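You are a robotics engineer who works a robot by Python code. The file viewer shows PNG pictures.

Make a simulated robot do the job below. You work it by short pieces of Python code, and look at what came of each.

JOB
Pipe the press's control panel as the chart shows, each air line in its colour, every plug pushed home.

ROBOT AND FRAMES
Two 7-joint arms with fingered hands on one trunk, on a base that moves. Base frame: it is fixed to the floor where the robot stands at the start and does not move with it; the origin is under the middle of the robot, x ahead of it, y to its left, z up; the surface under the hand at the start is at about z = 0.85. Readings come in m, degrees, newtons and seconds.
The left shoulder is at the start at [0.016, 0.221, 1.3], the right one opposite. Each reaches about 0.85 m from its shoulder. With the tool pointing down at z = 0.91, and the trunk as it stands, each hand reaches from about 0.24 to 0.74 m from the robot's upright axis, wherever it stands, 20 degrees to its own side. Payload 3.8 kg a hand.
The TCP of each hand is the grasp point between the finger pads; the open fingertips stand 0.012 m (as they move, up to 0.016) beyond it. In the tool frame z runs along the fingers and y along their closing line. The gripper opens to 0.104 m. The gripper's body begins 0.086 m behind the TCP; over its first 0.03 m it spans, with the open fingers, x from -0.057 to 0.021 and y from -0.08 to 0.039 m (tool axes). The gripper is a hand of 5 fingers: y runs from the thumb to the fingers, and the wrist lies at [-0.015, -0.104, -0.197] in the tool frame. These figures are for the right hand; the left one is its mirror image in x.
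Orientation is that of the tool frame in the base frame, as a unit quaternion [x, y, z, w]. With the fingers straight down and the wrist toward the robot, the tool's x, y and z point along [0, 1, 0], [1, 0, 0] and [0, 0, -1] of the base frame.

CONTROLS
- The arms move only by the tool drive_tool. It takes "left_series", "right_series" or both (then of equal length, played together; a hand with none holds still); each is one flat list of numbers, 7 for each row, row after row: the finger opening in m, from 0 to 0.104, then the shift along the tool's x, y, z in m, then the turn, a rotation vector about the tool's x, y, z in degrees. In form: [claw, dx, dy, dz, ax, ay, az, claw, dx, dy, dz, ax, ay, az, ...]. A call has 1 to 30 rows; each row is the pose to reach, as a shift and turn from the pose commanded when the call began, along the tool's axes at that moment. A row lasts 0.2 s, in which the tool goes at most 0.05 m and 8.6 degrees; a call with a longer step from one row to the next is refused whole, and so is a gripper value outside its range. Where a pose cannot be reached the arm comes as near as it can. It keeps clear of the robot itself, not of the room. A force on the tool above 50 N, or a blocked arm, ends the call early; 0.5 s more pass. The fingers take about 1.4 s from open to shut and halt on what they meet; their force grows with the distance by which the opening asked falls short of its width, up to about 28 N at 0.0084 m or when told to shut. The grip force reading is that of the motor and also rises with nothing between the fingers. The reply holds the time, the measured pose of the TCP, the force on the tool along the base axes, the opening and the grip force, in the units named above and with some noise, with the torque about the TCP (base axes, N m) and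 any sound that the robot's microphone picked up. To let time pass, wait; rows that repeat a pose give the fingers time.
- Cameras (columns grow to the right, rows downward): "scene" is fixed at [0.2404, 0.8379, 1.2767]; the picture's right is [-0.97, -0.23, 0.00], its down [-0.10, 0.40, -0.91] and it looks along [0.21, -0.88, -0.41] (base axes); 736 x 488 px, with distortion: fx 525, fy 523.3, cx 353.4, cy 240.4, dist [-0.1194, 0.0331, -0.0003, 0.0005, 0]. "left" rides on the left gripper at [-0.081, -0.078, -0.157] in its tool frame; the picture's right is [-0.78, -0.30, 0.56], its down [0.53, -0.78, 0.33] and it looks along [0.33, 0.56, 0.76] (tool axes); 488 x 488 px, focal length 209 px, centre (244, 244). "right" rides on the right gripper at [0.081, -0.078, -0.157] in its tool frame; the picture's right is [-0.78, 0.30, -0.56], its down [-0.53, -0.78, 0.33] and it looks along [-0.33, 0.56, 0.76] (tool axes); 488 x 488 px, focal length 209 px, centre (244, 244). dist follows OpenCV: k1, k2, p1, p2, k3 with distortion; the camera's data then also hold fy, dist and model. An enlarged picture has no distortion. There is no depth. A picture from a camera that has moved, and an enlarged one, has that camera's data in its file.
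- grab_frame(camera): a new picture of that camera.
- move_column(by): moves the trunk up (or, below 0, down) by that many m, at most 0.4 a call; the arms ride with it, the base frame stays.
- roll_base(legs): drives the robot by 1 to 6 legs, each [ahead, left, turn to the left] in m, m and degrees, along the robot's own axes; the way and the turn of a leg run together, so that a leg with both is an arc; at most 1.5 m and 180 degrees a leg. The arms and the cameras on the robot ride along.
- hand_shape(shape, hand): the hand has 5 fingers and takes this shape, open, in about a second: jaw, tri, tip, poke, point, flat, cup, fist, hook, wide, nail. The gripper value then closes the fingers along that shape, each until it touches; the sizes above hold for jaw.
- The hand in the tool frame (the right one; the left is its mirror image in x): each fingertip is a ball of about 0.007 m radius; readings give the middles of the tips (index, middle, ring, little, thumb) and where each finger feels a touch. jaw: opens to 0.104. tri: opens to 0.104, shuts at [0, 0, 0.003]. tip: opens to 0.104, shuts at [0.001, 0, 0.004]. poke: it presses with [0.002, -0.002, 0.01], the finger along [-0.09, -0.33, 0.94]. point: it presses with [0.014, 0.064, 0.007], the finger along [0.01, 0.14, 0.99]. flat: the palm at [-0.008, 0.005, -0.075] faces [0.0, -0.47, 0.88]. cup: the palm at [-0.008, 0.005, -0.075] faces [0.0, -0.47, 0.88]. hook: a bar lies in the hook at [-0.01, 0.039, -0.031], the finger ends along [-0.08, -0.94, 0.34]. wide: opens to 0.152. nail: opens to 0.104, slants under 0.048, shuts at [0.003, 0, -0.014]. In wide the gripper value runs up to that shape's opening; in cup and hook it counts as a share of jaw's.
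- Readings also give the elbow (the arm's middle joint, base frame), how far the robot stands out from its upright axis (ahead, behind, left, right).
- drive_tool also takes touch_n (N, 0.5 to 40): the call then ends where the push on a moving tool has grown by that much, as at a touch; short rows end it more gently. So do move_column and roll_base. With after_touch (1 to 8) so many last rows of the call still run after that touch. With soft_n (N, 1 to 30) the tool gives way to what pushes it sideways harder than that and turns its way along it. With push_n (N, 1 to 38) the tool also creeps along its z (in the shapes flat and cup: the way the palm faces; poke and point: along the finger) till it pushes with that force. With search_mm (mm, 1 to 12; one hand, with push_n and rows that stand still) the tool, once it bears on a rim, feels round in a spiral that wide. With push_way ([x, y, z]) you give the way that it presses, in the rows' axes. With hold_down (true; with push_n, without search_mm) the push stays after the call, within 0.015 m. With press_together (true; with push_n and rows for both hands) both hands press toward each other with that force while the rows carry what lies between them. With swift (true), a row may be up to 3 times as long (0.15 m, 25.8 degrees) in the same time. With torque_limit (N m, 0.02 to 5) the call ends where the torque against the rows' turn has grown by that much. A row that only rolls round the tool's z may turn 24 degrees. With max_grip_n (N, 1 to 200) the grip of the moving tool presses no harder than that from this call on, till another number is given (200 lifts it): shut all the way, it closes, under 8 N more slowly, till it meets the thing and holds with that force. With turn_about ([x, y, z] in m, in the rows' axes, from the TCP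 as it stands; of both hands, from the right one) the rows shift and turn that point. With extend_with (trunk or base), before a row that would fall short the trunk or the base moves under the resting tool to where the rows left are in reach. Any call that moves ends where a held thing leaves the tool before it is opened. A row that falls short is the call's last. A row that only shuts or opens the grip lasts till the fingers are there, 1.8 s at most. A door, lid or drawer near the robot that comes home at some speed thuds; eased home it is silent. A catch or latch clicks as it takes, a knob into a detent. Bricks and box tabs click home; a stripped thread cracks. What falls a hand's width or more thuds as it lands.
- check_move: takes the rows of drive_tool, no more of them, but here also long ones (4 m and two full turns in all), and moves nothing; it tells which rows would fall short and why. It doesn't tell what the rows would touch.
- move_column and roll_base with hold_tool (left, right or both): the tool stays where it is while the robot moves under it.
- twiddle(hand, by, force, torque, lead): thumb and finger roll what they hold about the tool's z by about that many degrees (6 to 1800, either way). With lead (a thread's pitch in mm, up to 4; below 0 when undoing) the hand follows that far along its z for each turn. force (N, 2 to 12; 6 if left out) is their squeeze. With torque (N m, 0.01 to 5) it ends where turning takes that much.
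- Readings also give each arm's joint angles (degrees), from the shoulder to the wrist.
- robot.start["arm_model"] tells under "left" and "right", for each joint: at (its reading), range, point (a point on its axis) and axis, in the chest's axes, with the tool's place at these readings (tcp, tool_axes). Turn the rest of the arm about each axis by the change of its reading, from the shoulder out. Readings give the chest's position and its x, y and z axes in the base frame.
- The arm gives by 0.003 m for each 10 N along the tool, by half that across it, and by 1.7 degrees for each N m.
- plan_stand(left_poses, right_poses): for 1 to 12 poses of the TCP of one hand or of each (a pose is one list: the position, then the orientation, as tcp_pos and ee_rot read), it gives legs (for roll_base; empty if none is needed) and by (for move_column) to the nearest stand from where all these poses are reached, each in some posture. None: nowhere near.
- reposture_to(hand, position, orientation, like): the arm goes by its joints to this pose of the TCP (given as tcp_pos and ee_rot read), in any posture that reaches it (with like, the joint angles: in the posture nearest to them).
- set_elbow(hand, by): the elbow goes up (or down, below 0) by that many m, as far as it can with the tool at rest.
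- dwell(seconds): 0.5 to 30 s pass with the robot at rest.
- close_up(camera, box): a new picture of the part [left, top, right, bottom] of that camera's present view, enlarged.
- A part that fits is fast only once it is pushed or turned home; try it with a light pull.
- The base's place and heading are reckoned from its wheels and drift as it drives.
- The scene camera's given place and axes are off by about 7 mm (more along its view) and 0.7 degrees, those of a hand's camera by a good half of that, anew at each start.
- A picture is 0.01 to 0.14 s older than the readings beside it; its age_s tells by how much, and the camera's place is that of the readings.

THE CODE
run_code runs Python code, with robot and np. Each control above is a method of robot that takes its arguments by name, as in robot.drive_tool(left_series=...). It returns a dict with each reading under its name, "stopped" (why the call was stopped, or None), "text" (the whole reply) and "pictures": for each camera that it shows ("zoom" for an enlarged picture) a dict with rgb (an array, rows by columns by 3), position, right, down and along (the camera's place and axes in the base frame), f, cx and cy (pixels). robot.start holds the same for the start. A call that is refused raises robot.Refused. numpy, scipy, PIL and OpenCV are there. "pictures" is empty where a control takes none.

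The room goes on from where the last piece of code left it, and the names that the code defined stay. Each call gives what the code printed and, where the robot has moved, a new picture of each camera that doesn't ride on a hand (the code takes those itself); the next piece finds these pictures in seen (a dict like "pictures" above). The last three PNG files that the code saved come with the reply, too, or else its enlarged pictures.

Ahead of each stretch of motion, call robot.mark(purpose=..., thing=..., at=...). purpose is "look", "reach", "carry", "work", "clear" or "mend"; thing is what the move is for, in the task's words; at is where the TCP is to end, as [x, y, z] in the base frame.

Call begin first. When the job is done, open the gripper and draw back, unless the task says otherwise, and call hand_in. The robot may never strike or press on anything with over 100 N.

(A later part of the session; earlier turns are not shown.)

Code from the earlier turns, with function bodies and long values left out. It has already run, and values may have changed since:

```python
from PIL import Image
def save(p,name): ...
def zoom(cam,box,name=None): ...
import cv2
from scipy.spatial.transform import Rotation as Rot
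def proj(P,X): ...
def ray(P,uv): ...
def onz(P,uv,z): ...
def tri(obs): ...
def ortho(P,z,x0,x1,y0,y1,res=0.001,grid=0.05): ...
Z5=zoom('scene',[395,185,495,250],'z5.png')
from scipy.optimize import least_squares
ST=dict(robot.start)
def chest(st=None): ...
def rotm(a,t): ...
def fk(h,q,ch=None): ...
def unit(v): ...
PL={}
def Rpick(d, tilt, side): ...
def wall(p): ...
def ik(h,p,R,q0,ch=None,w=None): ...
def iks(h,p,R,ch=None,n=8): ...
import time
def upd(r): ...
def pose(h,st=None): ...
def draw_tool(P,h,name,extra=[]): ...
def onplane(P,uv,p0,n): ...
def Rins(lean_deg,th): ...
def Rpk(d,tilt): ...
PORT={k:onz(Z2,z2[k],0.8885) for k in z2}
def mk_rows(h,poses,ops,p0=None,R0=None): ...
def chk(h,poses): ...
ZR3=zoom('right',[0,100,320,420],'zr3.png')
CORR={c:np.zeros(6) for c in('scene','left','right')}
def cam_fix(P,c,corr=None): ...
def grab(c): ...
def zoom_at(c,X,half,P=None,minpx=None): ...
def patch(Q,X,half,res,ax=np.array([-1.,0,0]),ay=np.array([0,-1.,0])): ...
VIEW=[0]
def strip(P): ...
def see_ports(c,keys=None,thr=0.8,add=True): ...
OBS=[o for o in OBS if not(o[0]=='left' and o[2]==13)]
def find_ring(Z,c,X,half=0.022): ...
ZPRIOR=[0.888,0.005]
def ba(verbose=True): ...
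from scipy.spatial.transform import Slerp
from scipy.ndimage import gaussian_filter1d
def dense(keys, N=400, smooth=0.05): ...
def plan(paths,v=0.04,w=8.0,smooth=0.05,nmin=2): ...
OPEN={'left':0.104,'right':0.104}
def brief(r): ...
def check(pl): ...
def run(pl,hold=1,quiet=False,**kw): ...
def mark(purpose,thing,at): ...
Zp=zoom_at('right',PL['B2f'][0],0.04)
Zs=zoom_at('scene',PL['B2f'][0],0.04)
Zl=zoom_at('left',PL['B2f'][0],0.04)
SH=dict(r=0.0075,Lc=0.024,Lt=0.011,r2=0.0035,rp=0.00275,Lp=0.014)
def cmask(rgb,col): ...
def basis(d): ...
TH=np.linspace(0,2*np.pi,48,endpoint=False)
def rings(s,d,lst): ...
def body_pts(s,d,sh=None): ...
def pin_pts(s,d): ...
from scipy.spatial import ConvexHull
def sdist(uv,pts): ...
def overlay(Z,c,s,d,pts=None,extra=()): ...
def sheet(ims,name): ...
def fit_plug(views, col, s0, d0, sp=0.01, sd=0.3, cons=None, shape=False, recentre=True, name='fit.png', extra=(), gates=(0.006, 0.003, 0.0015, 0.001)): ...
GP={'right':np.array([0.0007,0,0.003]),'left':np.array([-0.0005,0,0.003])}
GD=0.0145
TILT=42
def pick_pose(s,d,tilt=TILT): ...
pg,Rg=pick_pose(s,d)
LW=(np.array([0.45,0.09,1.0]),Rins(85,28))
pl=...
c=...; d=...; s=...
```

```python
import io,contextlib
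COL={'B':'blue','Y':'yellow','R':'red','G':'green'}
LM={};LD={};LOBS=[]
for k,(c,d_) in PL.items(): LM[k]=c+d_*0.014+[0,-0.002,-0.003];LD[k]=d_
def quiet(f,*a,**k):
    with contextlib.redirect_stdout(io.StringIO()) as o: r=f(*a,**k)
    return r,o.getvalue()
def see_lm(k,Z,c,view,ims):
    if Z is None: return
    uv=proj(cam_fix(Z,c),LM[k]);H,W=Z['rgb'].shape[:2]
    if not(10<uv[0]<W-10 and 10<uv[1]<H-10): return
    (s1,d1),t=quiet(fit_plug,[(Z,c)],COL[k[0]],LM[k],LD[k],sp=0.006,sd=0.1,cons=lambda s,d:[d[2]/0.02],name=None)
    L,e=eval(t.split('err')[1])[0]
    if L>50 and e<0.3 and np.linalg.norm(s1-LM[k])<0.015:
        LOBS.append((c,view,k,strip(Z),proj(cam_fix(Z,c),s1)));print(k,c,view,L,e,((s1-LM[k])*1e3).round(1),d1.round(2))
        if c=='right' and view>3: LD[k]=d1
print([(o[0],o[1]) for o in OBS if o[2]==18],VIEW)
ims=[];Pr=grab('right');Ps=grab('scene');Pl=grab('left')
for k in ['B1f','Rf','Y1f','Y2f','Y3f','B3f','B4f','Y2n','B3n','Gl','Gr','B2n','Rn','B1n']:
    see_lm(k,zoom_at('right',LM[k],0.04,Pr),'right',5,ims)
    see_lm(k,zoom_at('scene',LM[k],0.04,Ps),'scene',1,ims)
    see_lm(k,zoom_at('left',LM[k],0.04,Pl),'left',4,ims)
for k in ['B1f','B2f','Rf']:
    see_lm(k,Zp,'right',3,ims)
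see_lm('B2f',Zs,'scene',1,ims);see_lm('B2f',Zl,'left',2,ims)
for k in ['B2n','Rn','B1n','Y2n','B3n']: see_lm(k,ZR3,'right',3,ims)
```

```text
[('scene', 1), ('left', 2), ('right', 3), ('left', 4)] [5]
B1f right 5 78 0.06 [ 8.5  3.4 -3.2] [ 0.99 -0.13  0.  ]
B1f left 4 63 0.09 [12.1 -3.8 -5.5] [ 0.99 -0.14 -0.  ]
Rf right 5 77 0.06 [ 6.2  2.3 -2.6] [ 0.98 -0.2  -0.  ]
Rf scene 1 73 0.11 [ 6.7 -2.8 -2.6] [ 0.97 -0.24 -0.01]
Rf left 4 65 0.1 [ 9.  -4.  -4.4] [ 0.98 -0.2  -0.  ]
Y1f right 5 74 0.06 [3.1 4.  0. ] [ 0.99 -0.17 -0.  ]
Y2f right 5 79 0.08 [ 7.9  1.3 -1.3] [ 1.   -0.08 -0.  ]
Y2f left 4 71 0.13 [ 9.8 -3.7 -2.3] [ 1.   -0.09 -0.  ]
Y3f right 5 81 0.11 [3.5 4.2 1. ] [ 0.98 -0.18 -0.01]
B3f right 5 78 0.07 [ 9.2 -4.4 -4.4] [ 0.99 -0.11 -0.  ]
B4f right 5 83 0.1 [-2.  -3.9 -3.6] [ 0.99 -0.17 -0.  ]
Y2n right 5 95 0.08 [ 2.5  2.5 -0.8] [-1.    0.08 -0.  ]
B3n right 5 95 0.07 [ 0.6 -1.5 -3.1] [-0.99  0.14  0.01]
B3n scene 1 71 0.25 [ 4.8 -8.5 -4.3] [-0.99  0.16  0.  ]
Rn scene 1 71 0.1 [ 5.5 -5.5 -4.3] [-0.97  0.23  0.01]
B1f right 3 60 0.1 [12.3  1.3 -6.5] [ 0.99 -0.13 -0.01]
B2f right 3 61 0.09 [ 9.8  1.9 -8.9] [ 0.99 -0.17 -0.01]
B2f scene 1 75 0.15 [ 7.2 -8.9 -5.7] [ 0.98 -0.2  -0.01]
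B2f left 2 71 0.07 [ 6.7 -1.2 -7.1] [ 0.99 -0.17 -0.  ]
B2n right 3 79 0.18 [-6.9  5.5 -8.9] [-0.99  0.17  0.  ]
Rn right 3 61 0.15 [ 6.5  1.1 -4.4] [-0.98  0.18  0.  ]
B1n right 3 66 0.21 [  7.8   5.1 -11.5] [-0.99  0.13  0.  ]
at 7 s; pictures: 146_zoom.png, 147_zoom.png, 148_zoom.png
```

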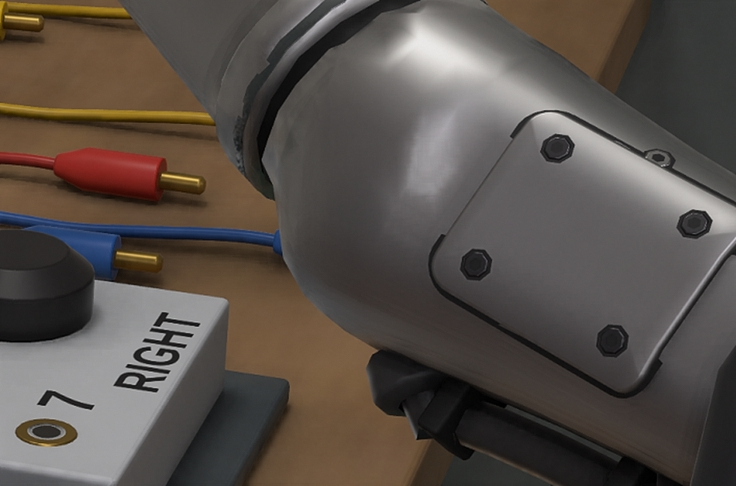

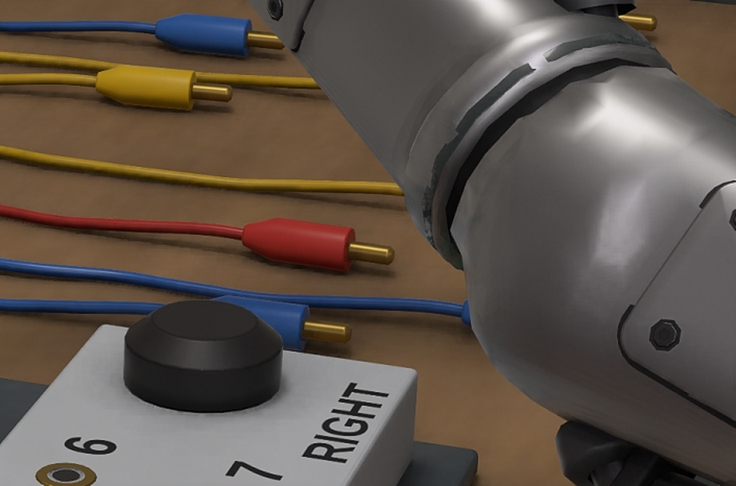

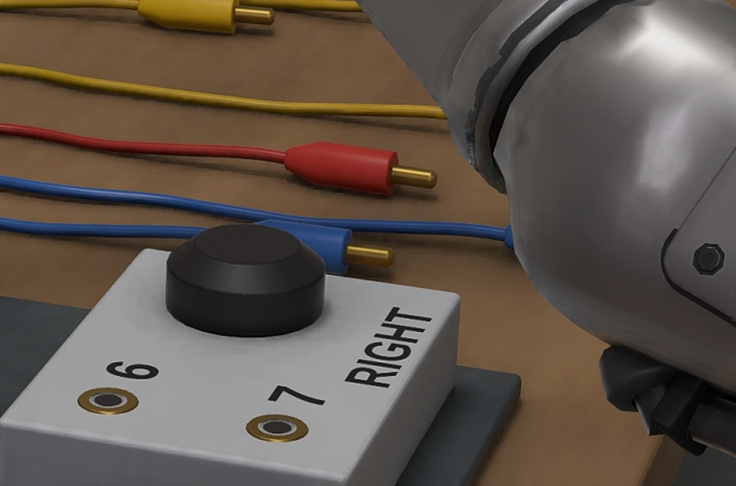

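```python
for k in ['Y1f','Y2f','Y3f']: see_lm(k,Zs,'scene',1,ims)
for k in ['Y2n']: see_lm(k,Z5,'scene',1,ims)
ZT=[0.855]
def ba(verbose=True):
    keys=sorted(PORT);lk=sorted({o[2] for o in LOBS});allk=keys+lk;n=len(allk);ALL=OBS+LOBS
    cams=['scene','left','right'];views=sorted({o[1] for o in ALL if o[0]!='scene'});pre=[]
    for c,v,k,Z,uv in ALL:
        M=np.stack([Z['right'],Z['down'],Z['along']],1);u,_,vt=np.linalg.svd(M);M=u@vt
        pre.append((cams.index(c),views.index(v) if c!='scene' else -1,allk.index(k),M,np.asarray(Z['position']),unit([(uv[0]-Z['cx'])/Z['f'],(uv[1]-Z['cy'])/Z['f'],1])))
    ci,vi,ki=[np.array([p[i] for p in pre]) for i in range(3)];Ms=np.array([p[3] for p in pre]);Os=np.array([p[4] for p in pre]);Ds=np.array([p[5] for p in pre])
    sig=np.array([[.006]*3+[.012]*3,[.003]*3+[.006]*3,[.003]*3+[.006]*3]);vs=np.array([.0007]*3+[.0015]*3);wt=np.where(ki<18,0.0002,0.0004)[:,None]
    def res(x,raw=False):
        P=np.c_[x[:2*n].reshape(n,2),np.r_[np.full(18,x[2*n]),np.full(n-18,x[2*n+1])]];C=x[2*n+2:2*n+20].reshape(3,6);V=np.r_[x[2*n+20:].reshape(-1,6),np.zeros((1,6))]
        E=C[ci]+V[vi];Xc=np.einsum('nji,nj->ni',Ms,P[ki]-Os)-E[:,:3];Xc=Rot.from_rotvec(E[:,3:]).inv().apply(Xc)
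        r=Xc-Ds*(Xc*Ds).sum(1)[:,None]
        if raw: return np.linalg.norm(r,axis=1)
        return np.r_[(r/wt).ravel(),(C/sig).ravel(),(V[:-1]/vs).ravel(),(x[2*n]-ZPRIOR[0])/ZPRIOR[1],(x[2*n+1]-TPRIOR[0])/TPRIOR[1]]
    x0=np.r_[np.array([PORT[k][:2] for k in keys]+[LM[k][:2] for k in lk]).ravel(),PORT[1][2],ZT[0],np.concatenate([CORR[c] for c in cams]),np.zeros(6*len(views))]
    x=least_squares(res,x0,loss='soft_l1',f_scale=3,x_scale=0.001).x
    for i,k in enumerate(allk): (PORT if i<18 else LM)[k]=np.r_[x[2*i:2*i+2],x[2*n+(i>=18)]]
    ZT[0]=x[2*n+1]
    for i,c in enumerate(cams): CORR[c]=x[2*n+2+6*i:2*n+8+6*i]
    if verbose:
        r=res(x,True);print('rms mm %.2f max %.2f zport %.4f zplug %.4f'%(np.sqrt((r**2).mean())*1e3,r.max()*1e3,x[2*n],ZT[0]))
        for c in cams: print(c,(CORR[c][:3]*1e3).round(1),np.degrees(CORR[c][3:]).round(2))
        V=x[2*n+20:].reshape(-1,6);print('view shifts mm',(np.linalg.norm(V[:,:3],axis=1)*1e3).round(1),'deg',np.degrees(np.linalg.norm(V[:,3:],axis=1)).round(2))
TPRIOR=[0.857,0.005];ba();print(LM['B2f'])
def tips(h):
    p,R=pose(h);return [p+R@np.array(ST[h+'_fingertips'][i]) for i in(0,4)]
s,d=fit_plug([(zoom_at(c,LM['B2f']-d*0.01,0.04),c) for c in('right','scene','left')],'blue',LM['B2f'],d,sp=0.003,recentre=False,extra=tips('right'))
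print(ST['right_ee_rot'],Rot.from_matrix(Rg).as_quat(),pg)
```

```text
Y1f scene 1 75 0.18 [ 6.3 -8.3 -4.2] [ 0.98 -0.22 -0.01]
Y2f scene 1 54 0.24 [ 7.6 -0.9  0.5] [ 0.99 -0.17  0.01]
Y3f scene 1 70 0.21 [ 5.6 -5.3 -2.4] [ 0.97 -0.25 -0.01]
Y2n scene 1 74 0.22 [ 5.7 -5.4 -3.2] [-1.    0.1  -0.01]
rms mm 0.19 max 1.08 zport 0.8843 zplug 0.8555
scene [2.6 0.7 2.2] [-0.15 -0.38  0.83]
left [-1.1  1.8  2.6] [-0.16  0.27 -0.39]
right [-1.2 -3.5  1.7] [0.2  0.09 0.02]
view shifts mm [0.7 0.3 0.6 0.4] deg [0.04 0.06 0.03 0.06]
[ 0.6091 -0.2435  0.8555]
plug [ 0.6094 -0.2434  0.8556] [ 0.985 -0.174  0.   ] edge mm/err [(42, 0.05), (50, 0.17), (47, 0.25)]
[0.93, -0.084, 0.357, 0.032] [ 0.9297 -0.0855  0.3569  0.0328] [ 0.5907 -0.245   0.8577]
at 7 s; pictures: fit.png
```

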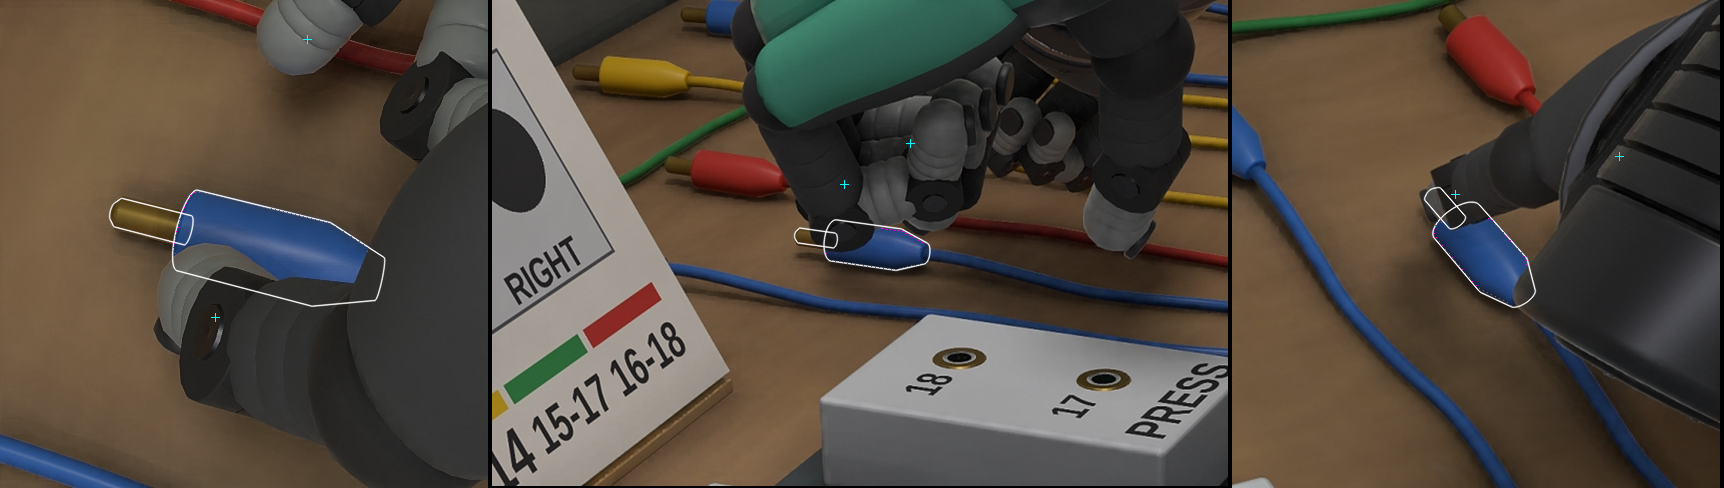

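```python
pg,Rg=pick_pose(s,d);p0,R0=pose('right')
zs=[0.022,0.016,0.011,0.007,0.004,0.002,0.0005,-0.001,-0.002]
ps=[(np.r_[(p0+(pg-p0)*min(1,(i+1)/3))[:2],pg[2]+z],Rg) for i,z in enumerate(zs)]
mark('reach','blue air line 8-1, far plug',pg)
r=run({'right':(ps,[0.032]*len(ps))},hold=0,touch_n=2.5);print(r['text'][:300]);print(ST['right_fingertips'],pg)
s2,d2=fit_plug([(zoom_at(c,s-d*0.01,0.04),c) for c in('right','scene')],'blue',s,d,sp=0.001,recentre=False,extra=tips('right'))
```

```text
t 9.2 stopped: stopped in row 7 (right hand): the force on the tool changed by as much as was asked; the commanded pose now lies on the row's line, as far along as the tool got
  left [0.4494, 0.0879, 0.9984] F [-0.2, 0.1, 0.4] T [0.03, -0.02, 0.01] open 0.0346 0.0 q [24.4, 32.7, -39.4, 117.1, 32.4, -66.0, 54.9] elb [0.1386, 0.4322, 1.0754]
  right [0.5927, -0.2412, 0.8613] F [0.1, 0.6, 0.8] T [0.0, -0.04, 0.0] open 0.0319 0.0 q [24.2, 10.5, -21.8, 68.4, -35.7, -75.8, 139.6] elb [0.1537, -0.1928, 1.048]
  extra {'right_touch': [None, None, None, None, [-0.0046, -0.0257, 0.012]], "right joints allow a turn about the tool's z of": [190.0, -180.0], 'stopped in row 7 (right hand)': "the force on the tool changed by as much as was asked; the commanded pose now lies on the row's line, as far along as the tool got"}
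t: 9.2
left_tcp_pos: [0.4494, 0.0879, 0.9984]
left_ee_rot: [0.716, 0.655, -0.179, 0.162]
left_force: [-0.2, 0.1, 0.4]
left_wrist_torque: [0.03, -0.02, 0.01]
left_opening: 0.0346
left_finger_force: 0.0
left_shape: tip
left_fingertips: [[0.0006, 0.0255, 0.0037], [0.0089, -0.0044, -0.0465], [0.0252, -0
[[-0.0003, 0.0229, 0.0037], [-0.0087, -0.0048, -0.0472], [-0.0249, -0.0068, -0.0552], [-0.0364, -0.0081, -0.0623], [0.0, -0.0243, 0.0028]] [ 0.5926 -0.2404  0.8573]
plug [ 0.6096 -0.2432  0.8557] [ 0.983 -0.186 -0.   ] edge mm/err [(78, 0.19), (34, 0.15)]
at 9 s; pictures: scene, fit.png
```

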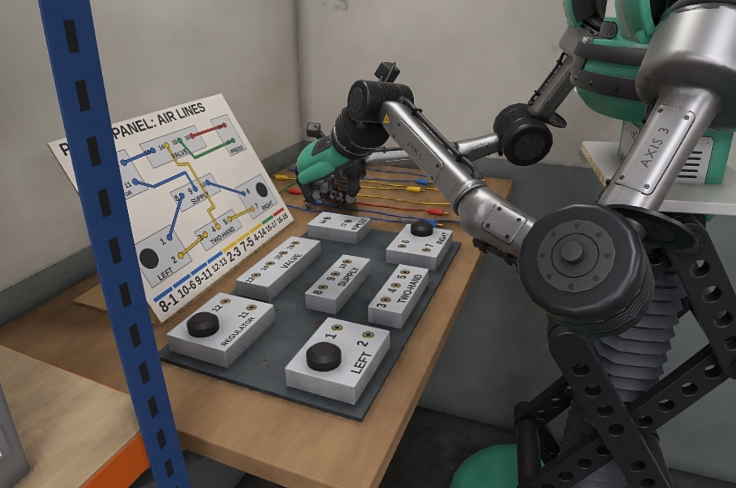

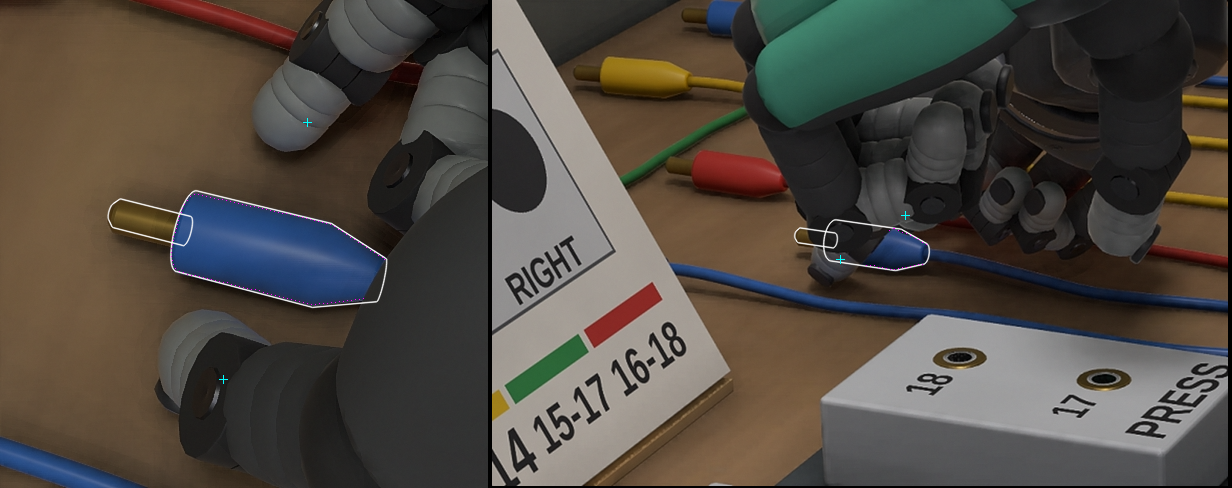

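```python
p0,R0=pose('right');mark('reach','blue air line 8-1, far plug',p0)
r=run({'right':([(p0+[0,0,-0.0005],R0)]*3,[0.0]*3)},hold=0);print(ST['right_fingertips'])
s2,d2=fit_plug([(zoom_at(c,s-d*0.01,0.04),c) for c in('right','scene')],'blue',s,d,sp=0.002,recentre=False,extra=tips('right'))
def inhand(h,s,d):
    p,R=pose(h);a=R.T@(s-p);b=R.T@d;print('in hand',h,a.round(4),b.round(3),'angle %.1f'%np.degrees(np.arctan2(b[0],b[2])));return a,b
inhand('right',s2,d2)
```

```text
t 11.3 stopped: None
  left [0.4492, 0.0879, 0.9986] F [0.6, -0.5, -0.7] T [0.01, 0.02, 0.01] open 0.0346 0.1 q [24.4, 32.7, -39.4, 117.1, 32.3, -66.0, 54.9] elb [0.1386, 0.4322, 1.0754]
  right [0.5927, -0.2411, 0.8618] F [-0.2, 1.4, 2.7] T [0.03, -0.01, 0.0] open 0.0086 25.3 q [24.2, 10.5, -21.8, 68.4, -35.7, -75.8, 139.6] elb [0.1537, -0.1928, 1.048]
  extra {'left_mean force': [-0.15, -0.34, 0.05], 'right_mean force': [0.59, 0.13, 1.8], 'right_touch': [[0.0009, 0.006, 0.0046], None, None, None, [-0.0003, -0.0061, 0.0047]], "right joints allow a turn about the tool's z of": [190.0, -180.0]}
[[0.0015, 0.0091, 0.0036], [-0.0088, -0.0031, -0.0556], [-0.0254, -0.0078, -0.0632], [-0.0359, -0.0085, -0.0679], [0.0003, -0.012, 0.0026]]
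plug [ 0.6087 -0.2431  0.8559] [ 0.998 -0.068  0.   ] edge mm/err [(50, 0.09), (27, 0.15)]
in hand right [ 0.0079 -0.0009  0.0152] [ 0.736 -0.112  0.668] angle 47.8
at 11 s; pictures: scene, fit.png
```

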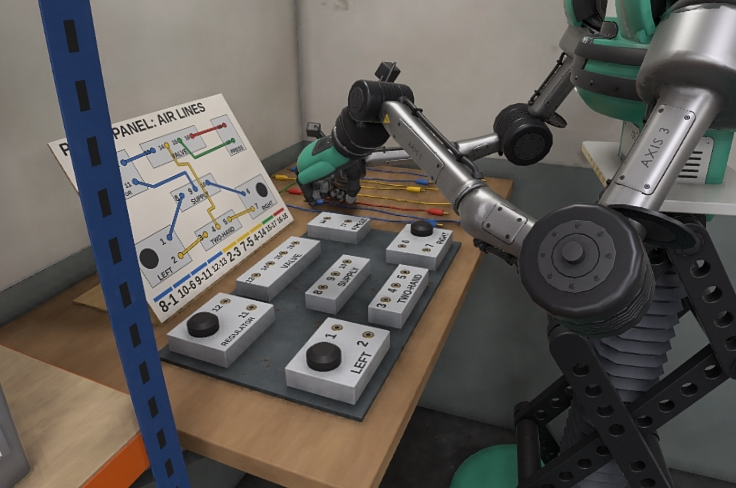

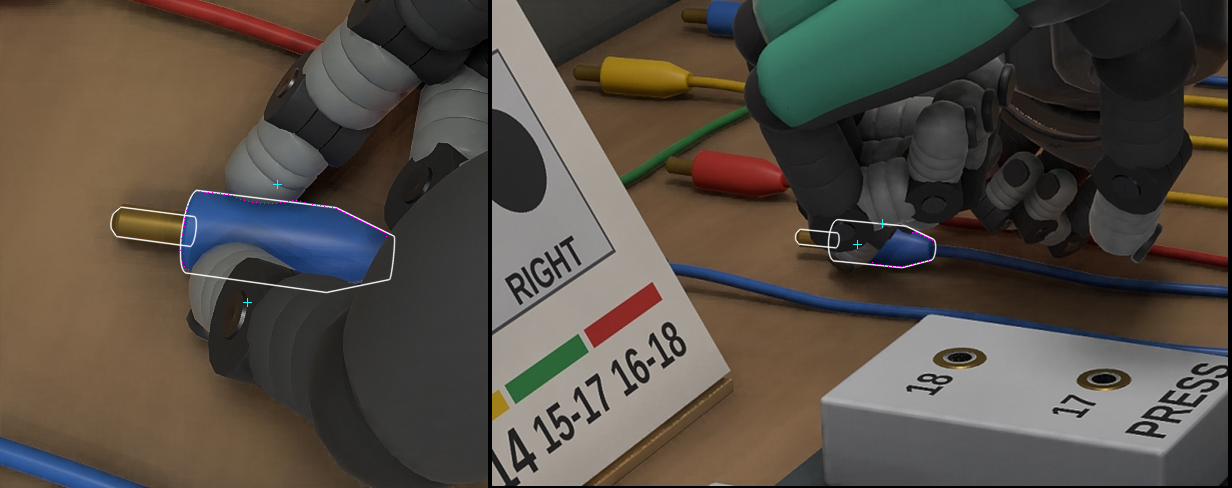

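```python
SPH=np.array([[-0.015,-0.104,-0.197,0.055],[-0.015,-0.05,-0.135,0.048],[-0.017,-0.01,-0.095,0.04],[-0.017,0.022,-0.07,0.036],[-0.015,0.015,-0.048,0.026],[0,-0.04,-0.07,0.017],[0,-0.022,-0.025,0.011],[0,0.028,-0.022,0.01],[0.085,-0.085,-0.166,0.028],[0.05,-0.07,-0.15,0.012],[0,0,0.003,0.012]])
def spheres(h,p,R):
    S=SPH.copy()
    if h=='left': S[:,0]*=-1
    return S[:,:3]@R.T+p,S[:,3]
def gap(pl_):
    n=len(next(iter(pl_.values()))[0]);best=(9,)
    for i in range(n):
        A,ra=spheres('left',*(pl_['left'][0][i] if 'left' in pl_ else pose('left')));B,rb=spheres('right',*(pl_['right'][0][i] if 'right' in pl_ else pose('right')))
        D=np.linalg.norm(A[:,None]-B[None],axis=2)-ra[:,None]-rb[None];k=np.unravel_index(D.argmin(),D.shape)
        best=min(best,(round(float(D.min()),3),i,int(k[0]),int(k[1])))
    return best
IH={'right':inhand('right',s2,d2)}
p0,R0=pose('right');Rz=lambda a:rotm([0,0,1],np.radians(a))
HANG=np.array([0.48,-0.18,1.25])
pl=plan({'right':[(0.12,p0+[-0.012,0.002,0.05],R0,0),(0.7,np.array([0.465,-0.19,1.14]),R0@Rz(-90),0),(1,HANG,R0@Rz(-125),0)],
         'left':[(0.4,pose('left')[0],pose('left')[1],0.036),(1,np.array([0.47,-0.10,0.975]),Rins(85,28),0.036)]},w=7)
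pl['right']=(pl['right'][0],[0.0]*len(pl['right'][0]))
print(gap(pl))
if check(pl):
    mark('carry','blue air line 8-1',HANG);run(pl,hold=3)
    print(ST['right_fingertips'])
    sheet([grab('left')['rgb'],grab('right')['rgb']],'hands.png')
```

```text
in hand right [ 0.0079 -0.0009  0.0152] [ 0.736 -0.112  0.668] angle 47.8
(0.046, 13, 8, 8)
21 rows: every row is in reach
t 15.7 stopped: stopped in row 20 (right hand): the held thing left the tool; the commanded pose is now the measured one
  left [0.4665, -0.0599, 0.9773] F [0.1, -0.3, 0.0] T [0.02, 0.0, -0.03] open 0.0346 0.0 q [31.9, 8.3, -51.0, 97.8, 15.8, -66.9, 60.9] elb [0.1827, 0.3113, 1.0569]
  right [0.4749, -0.1835, 1.2037] F [-0.8, 0.2, 0.4] T [0.0, -0.02, 0.01] open 0.0 13.2 q [13.3, 87.5, -14.6, 142.9, 12.6, -52.9, 66.5] elb [0.0505, -0.4449, 1.2873]
  extra {"left joints allow a turn about the tool's z of": [140.0, -60.0], "right joints allow a turn about the tool's z of": [120.0, -330.0], 'heard': 'thud', 'stopped in row 20 (right hand)': 'the held thing left the tool; the commanded pose is now the measured one'}
[[0.0013, 0.0065, 0.0048], [-0.0079, -0.0048, -0.0471], [-0.0256, -0.007, -0.0549], [-0.0362, -0.0078, -0.0625], [0.0003, -0.0073, 0.0046]]
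at 16 s; pictures: scene, hands.png
```

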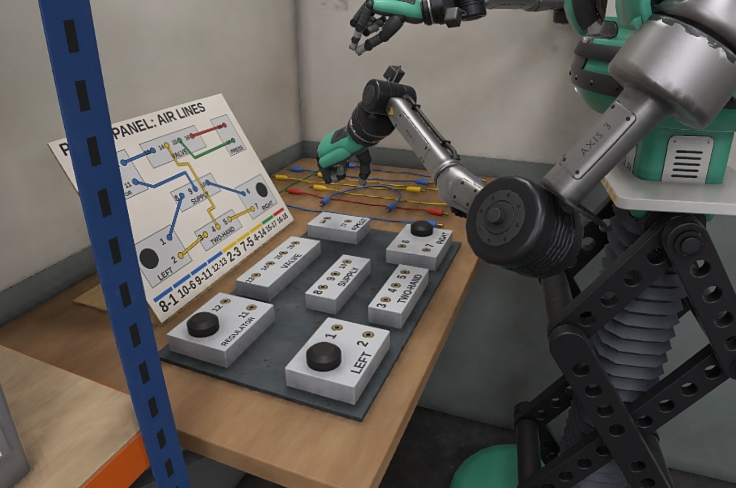

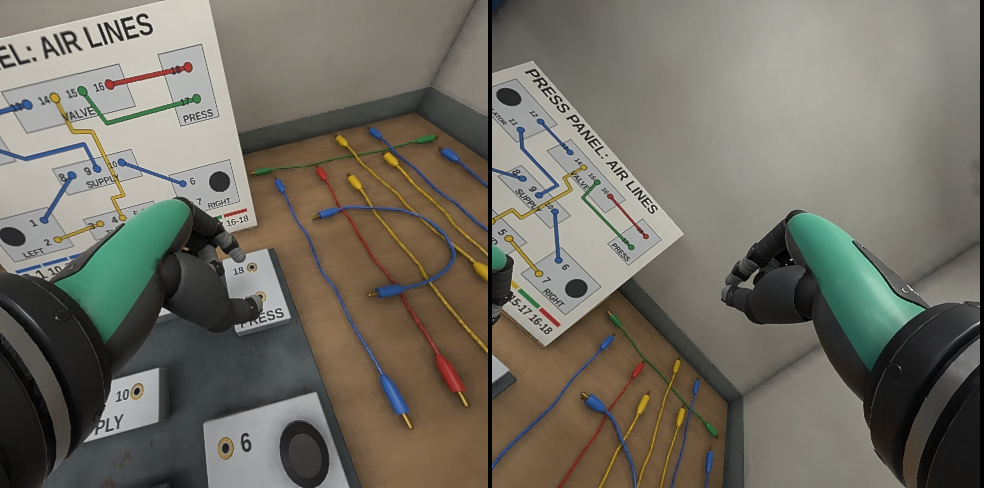

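```python
time.sleep(1.0)
Pl=grab('left');Pr=grab('right');Ps=grab('scene')
A=zoom('left',[230,100,488,440]);B=zoom('scene',[265,140,485,250])
sheet([A['rgb'],B['rgb']],'a.png')
Image.fromarray(ortho(cam_fix(A,'left'),0.853,0.2,0.8,-0.6,-0.05,0.0008)).save('o1.png')
```

```text
at 16 s; pictures: a.png, o1.png
```

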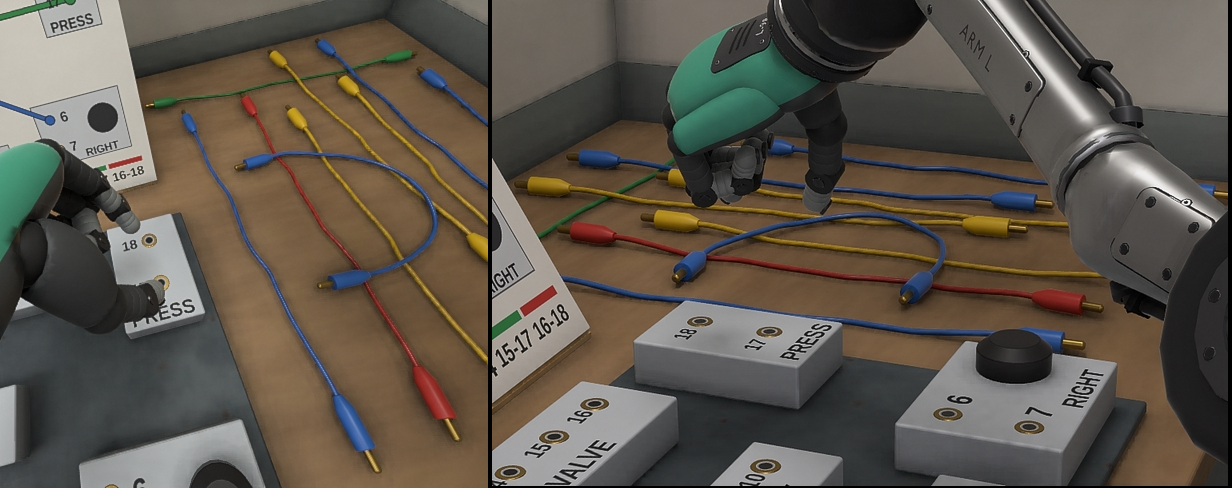

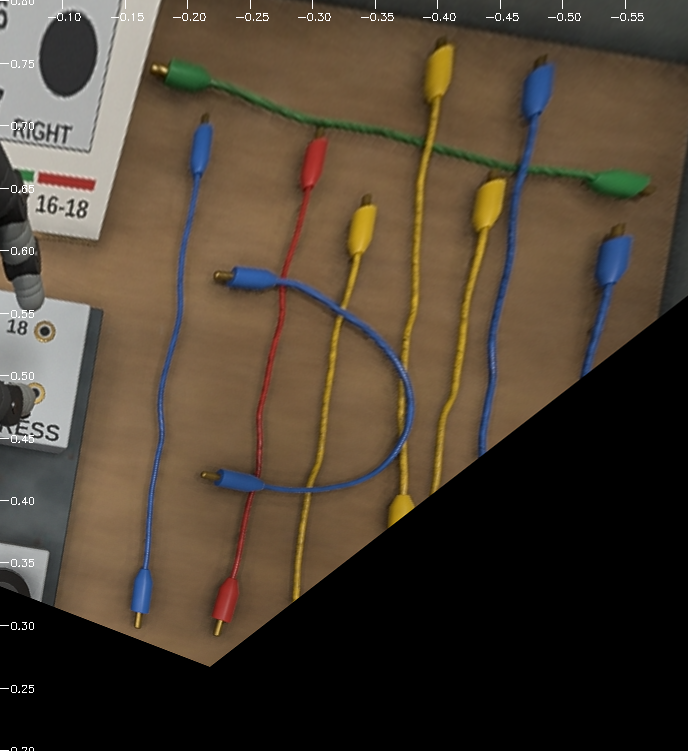

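```python
print(ST['stands out'])
def chk1(h,p,R,via=True):
    ps=[(np.array(p)+[0.03,0,0.1],R),(np.array(p),R)]
    r=robot.check_move(**{h+'_series':mk_rows(h,ps,[0.03]*2)});return ' | '.join(l for l in r['text'].split('\n') if 'fingertips' not in l)[:330]
off=np.array([0.03,0.03,0])
for k,le in [(7,180),(7,205),(6,190)]:
    print('R',k,le,chk1('right',PORT[k]+[0,0,0.015]-off,Rins(le,48)))
for k,le in [(2,120),(5,80),(4,170),(1,90)]:
    print('L',k,le,chk1('left',PORT[k]+[0,0,0.015]-off,Rins(le,28)))
for k in ['B1f','B4f','Y3f','Y2f','B3f','Gl']:
    p,R=pick_pose(LM[k],LD[k]);W=p+R@np.array([-0.015,-0.104,-0.197])
    print(k,'wrist from shoulder',[round(np.linalg.norm(W-np.array([0.046,-0.121,1.3-dz])),3) for dz in(0,0.1,0.18)])
Image.fromarray(np.zeros((8,8,3),np.uint8)).save('a.png')
```

```text
[0.514, 0.318, 0.33, 0.58]
R 7 180 right hand would fall short: row 1, 2 (row 1: joint 4 at its end (1 is at the shoulder); short by 0.302 m and 75.0 degrees; another posture of the arm reaches the last pose; with extend_with the robot looks for a place from which the rows are in reach)
R 7 205 right hand would fall short: row 1 (row 1: joint 4 at its end (1 is at the shoulder); short by 0.299 m and 93.0 degrees; another posture of the arm reaches the last pose; with extend_with the robot looks for a place from which the rows are in reach)
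R 6 190 right hand would fall short: row 1 (row 1: joint 4 at its end (1 is at the shoulder); short by 0.272 m and 80.0 degrees; another posture of the arm reaches the last pose; with extend_with the robot looks for a place from which the rows are in reach)
L 2 120 left hand would fall short: row 1 (row 1: joint 4 at its end (1 is at the shoulder); short by 0.032 m and 3.0 degrees; another posture of the arm reaches the last pose; with extend_with the robot looks for a place from which the rows are in reach)
L 5 80 every row is in reach
L 4 170 left hand would fall short: row 1 (row 1: the arm would meet the robot's body; short by 0.009 m and 4.0 degrees; another posture of the arm reaches the last pose; with extend_with the robot looks for a place from which the rows are in reach)
L 1 90 every row is in reach
B1f wrist from shoulder [np.float64(0.587), np.float64(0.542), np.float64(0.516)]
B4f wrist from shoulder [np.float64(0.594), np.float64(0.549), np.float64(0.524)]
Y3f wrist from shoulder [np.float64(0.587), np.float64(0.541), np.float64(0.516)]
Y2f wrist from shoulder [np.float64(0.654), np.float64(0.614), np.float64(0.592)]
B3f wrist from shoulder [np.float64(0.668), np.float64(0.628), np.float64(0.606)]
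Gl wrist from shoulder [np.float64(0.658), np.float64(0.618), np.float64(0.596)]
at 16 s; pictures: scene, a.png
```

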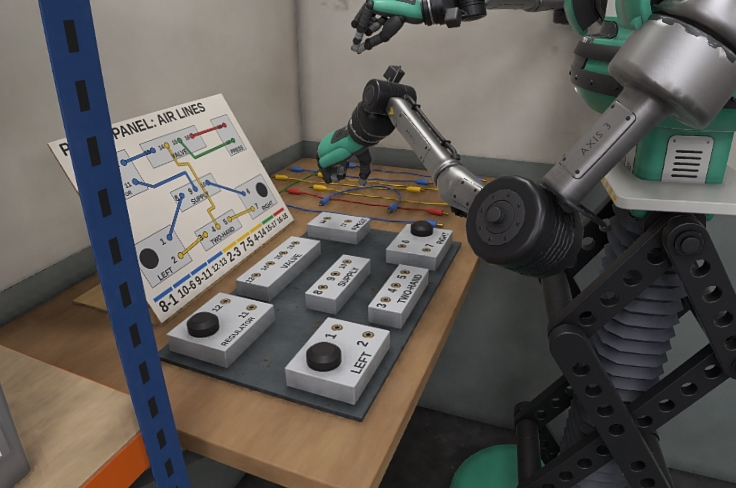

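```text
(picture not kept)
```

```python
mark('mend','blue air line 8-1 (keep the elbow off the wall)',pose('right')[0]+[0,0.035,0])
r=upd(robot.roll_base(legs=[[0,0.035,0]]));print(r['stopped'],r['robot x, y, heading'])
STAND0=[VIEW[0]]   # views up to these were taken at earlier stands
r=upd(robot.hand_shape(shape='nail',hand='right'));OPEN['right']=0.104;print(r['right_fingertips'])
s,d=fit_plug([(zoom_at(c,[0.578,-0.25,0.856],0.045),c) for c in('left','scene')],'blue',[0.578,-0.236,0.856],[0.05,1,0],sp=0.01)
pg,Rg=pick_pose(s,d)
pl=plan({'right':[(0.8,pg+[-0.02,-0.01,0.09],Rg,0.032),(1,pg+[0,0,0.035],Rg,0.030)]},w=7.5)
print(gap(pl));check(pl)
```

```text
None [-0.001, 0.1052, 0.1]
[[-0.0001, 0.0573, 0.0035], [-0.008, -0.0038, -0.047], [-0.0247, -0.0064, -0.0562], [-0.0368, -0.0077, -0.0651], [0.0001, -0.0542, 0.0037]]
plug [ 0.5755 -0.2339  0.8564] [0.056 0.996 0.063] edge mm/err [(73, 0.14), (32, 0.3)]
(0.074, 1, 8, 8)
12 rows: every row is in reach
at 19 s; pictures: scene, fit.png
```

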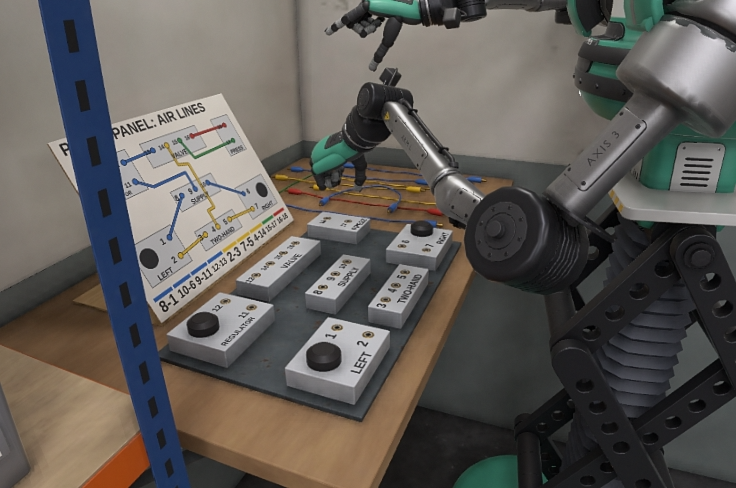

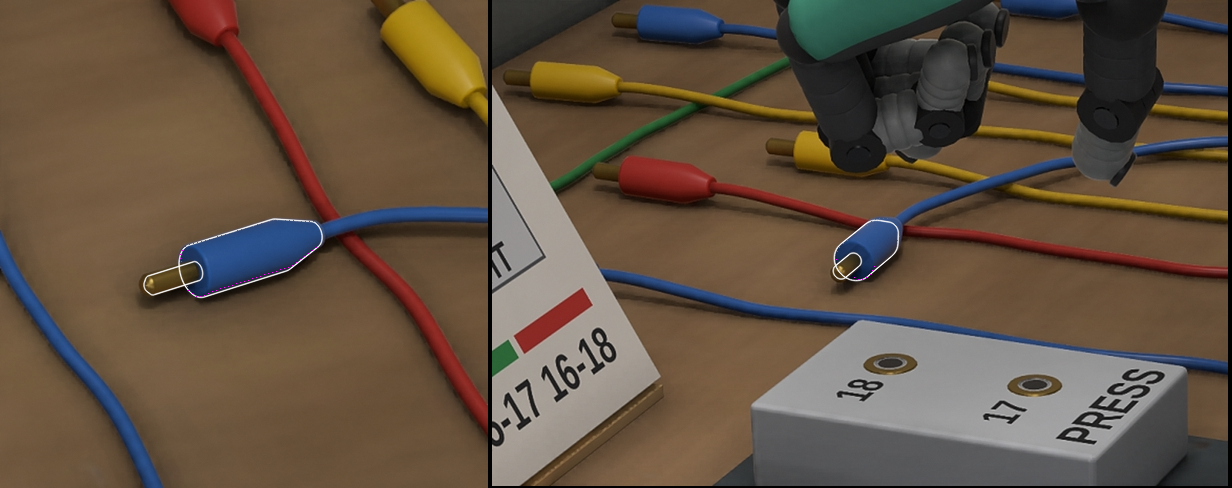

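```python
mark('mend','blue air line 8-1, far plug',pg+[0,0,0.035]);run(pl,hold=2);print(ST['right_fingertips'])
p,R=pose('right')
V=[(zoom_at(c,p+[0,0,-0.015],0.05),c) for c in('right','left','scene')]
s,d=fit_plug(V,'blue',s,[0.06,1,0],sp=0.003,recentre=False,extra=tips('right'),cons=lambda s,d:[d[2]/0.01])
```

```text
t 22.0 stopped: None
  left [0.4649, -0.023, 0.978] F [-0.1, 0.3, 0.3] T [-0.01, 0.0, -0.04] open 0.0346 0.1 q [31.9, 8.3, -51.0, 97.8, 15.8, -66.9, 60.9] elb [0.1815, 0.3448, 1.0585]
  right [0.5734, -0.2481, 0.8923] F [0.2, 0.2, 0.5] T [-0.04, 0.03, 0.0] open 0.0294 0.0 q [33.8, 43.8, -29.1, 50.1, 105.9, -48.7, -19.3] elb [0.1558, -0.3041, 1.129]
  extra {'left_mean force': [-0.13, 0.19, 0.28], 'right_mean force': [0.02, -0.22, -0.27], "right joints allow a turn about the tool's z of": [100.0, -20.0]}
[[0.0018, 0.0229, -0.0139], [-0.0085, -0.0041, -0.0468], [-0.0245, -0.0079, -0.0545], [-0.0362, -0.008, -0.0623], [0.0017, -0.0231, -0.0146]]
plug [ 0.5753 -0.2326  0.8568] [0.087 0.996 0.008] edge mm/err [(57, 0.23), (70, 0.23), (31, 0.31)]
at 22 s; pictures: scene, fit.png
```

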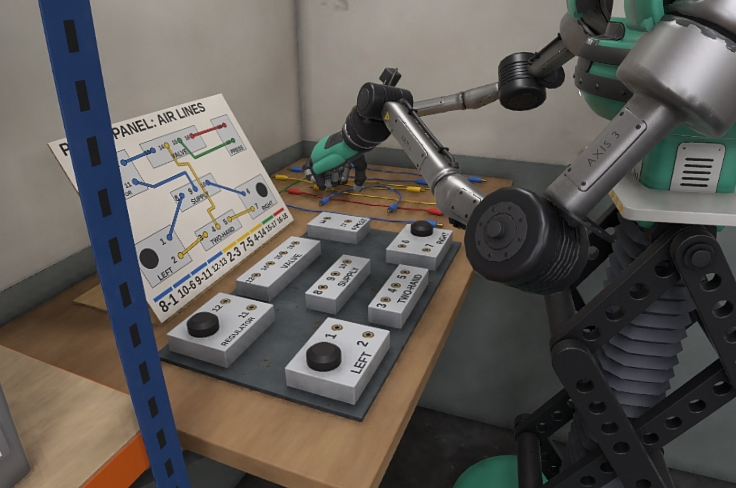

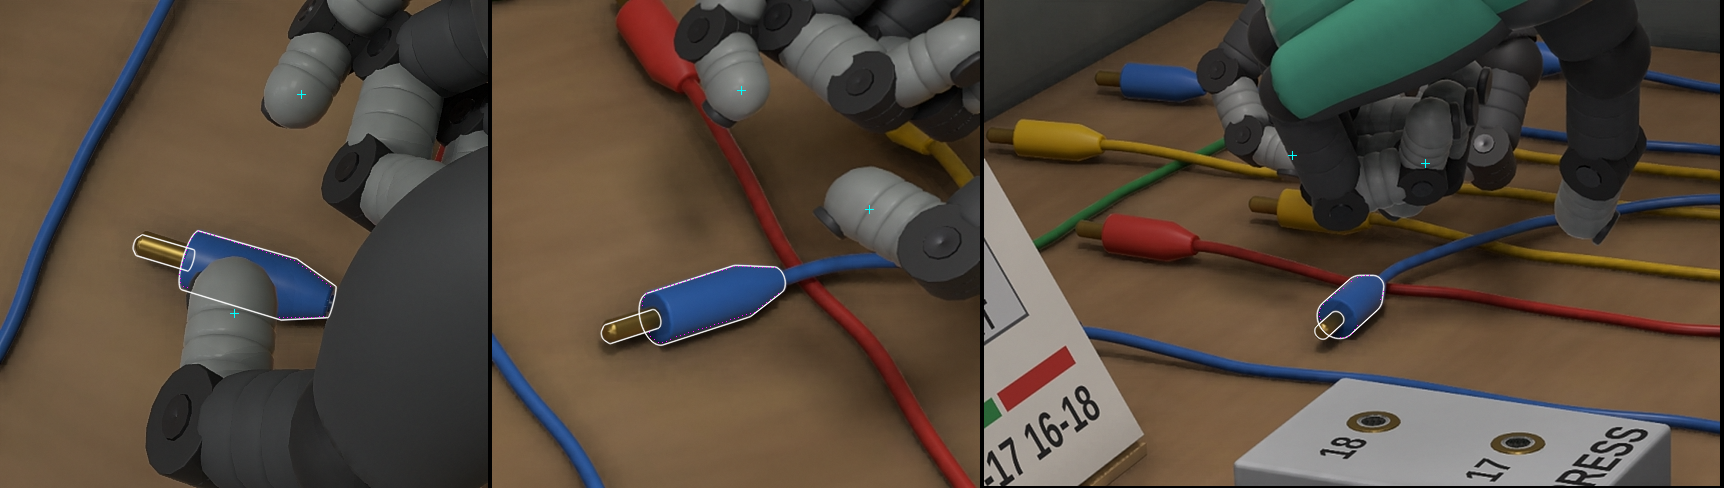

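```python
mark('mend','blue air line 8-1, far plug',pose('right')[0])
r=upd(robot.hand_shape(shape='tip',hand='right'));OPEN['right']=0.104
GD=0.0155
pg,Rg=pick_pose(s,d);p0,R0=pose('right')
zs=[0.034,0.032,0.029,0.025,0.020,0.015,0.010,0.006,0.004,0.0025,0.001,0,-0.001]
ps=[(np.r_[(p0+(pg-p0)*min(1,(i+1)/3))[:2],pg[2]+z],Rg) for i,z in enumerate(zs)]
mark('mend','blue air line 8-1, far plug',pg)
r=run({'right':(ps,[0.028]*len(ps))},hold=0,touch_n=3);print(ST['right_fingertips'],pg)
V=[(zoom_at(c,s-d*0.01,0.03),c) for c in('right','left','scene')]
s1,d1=fit_plug(V,'blue',s,d,sp=0.003,recentre=False,extra=tips('right'),cons=lambda s,d:[d[2]/0.01])
```

```text
t 25.9 stopped: stopped in row 12 (right hand): the force on the tool changed by as much as was asked; the commanded pose now lies on the row's line, as far along as the tool got
  left [0.4647, -0.023, 0.978] F [0.2, -0.1, -0.6] T [0.02, 0.0, 0.01] open 0.0346 0.1 q [31.9, 8.3, -51.0, 97.8, 15.8, -66.9, 60.9] elb [0.1815, 0.3448, 1.0585]
  right [0.5742, -0.2545, 0.8613] F [0.4, -1.5, 1.2] T [0.04, 0.01, -0.02] open 0.0255 0.1 q [34.5, 39.5, -27.1, 42.1, 106.8, -48.2, -26.0] elb [0.1666, -0.2888, 1.1193]
  extra {'right_touch': [[-0.0053, 0.022, 0.0124], None, None, None, [-0.0044, -0.0239, 0.0125]], "right joints allow a turn about the tool's z of": [90.0, -10.0], 'stopped in row 12 (right hand)': "the force on the tool changed by as much as was asked; the commanded pose now lies on the row's line, as far along as the tool got"}
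[[-0.0001, 0.0202, 0.0041], [-0.008, -0.0034, -0.0475], [-0.0258, -0.0069, -0.055], [-0.0362, -0.008, -0.0623], [0.0014, -0.0226, 0.0033]] [ 0.5737 -0.2505  0.8584]
plug [ 0.5751 -0.2327  0.857 ] [0.085 0.996 0.01 ] edge mm/err [(75, 0.18), (66, 0.28), (30, 0.23)]
at 26 s; pictures: scene, fit.png
```

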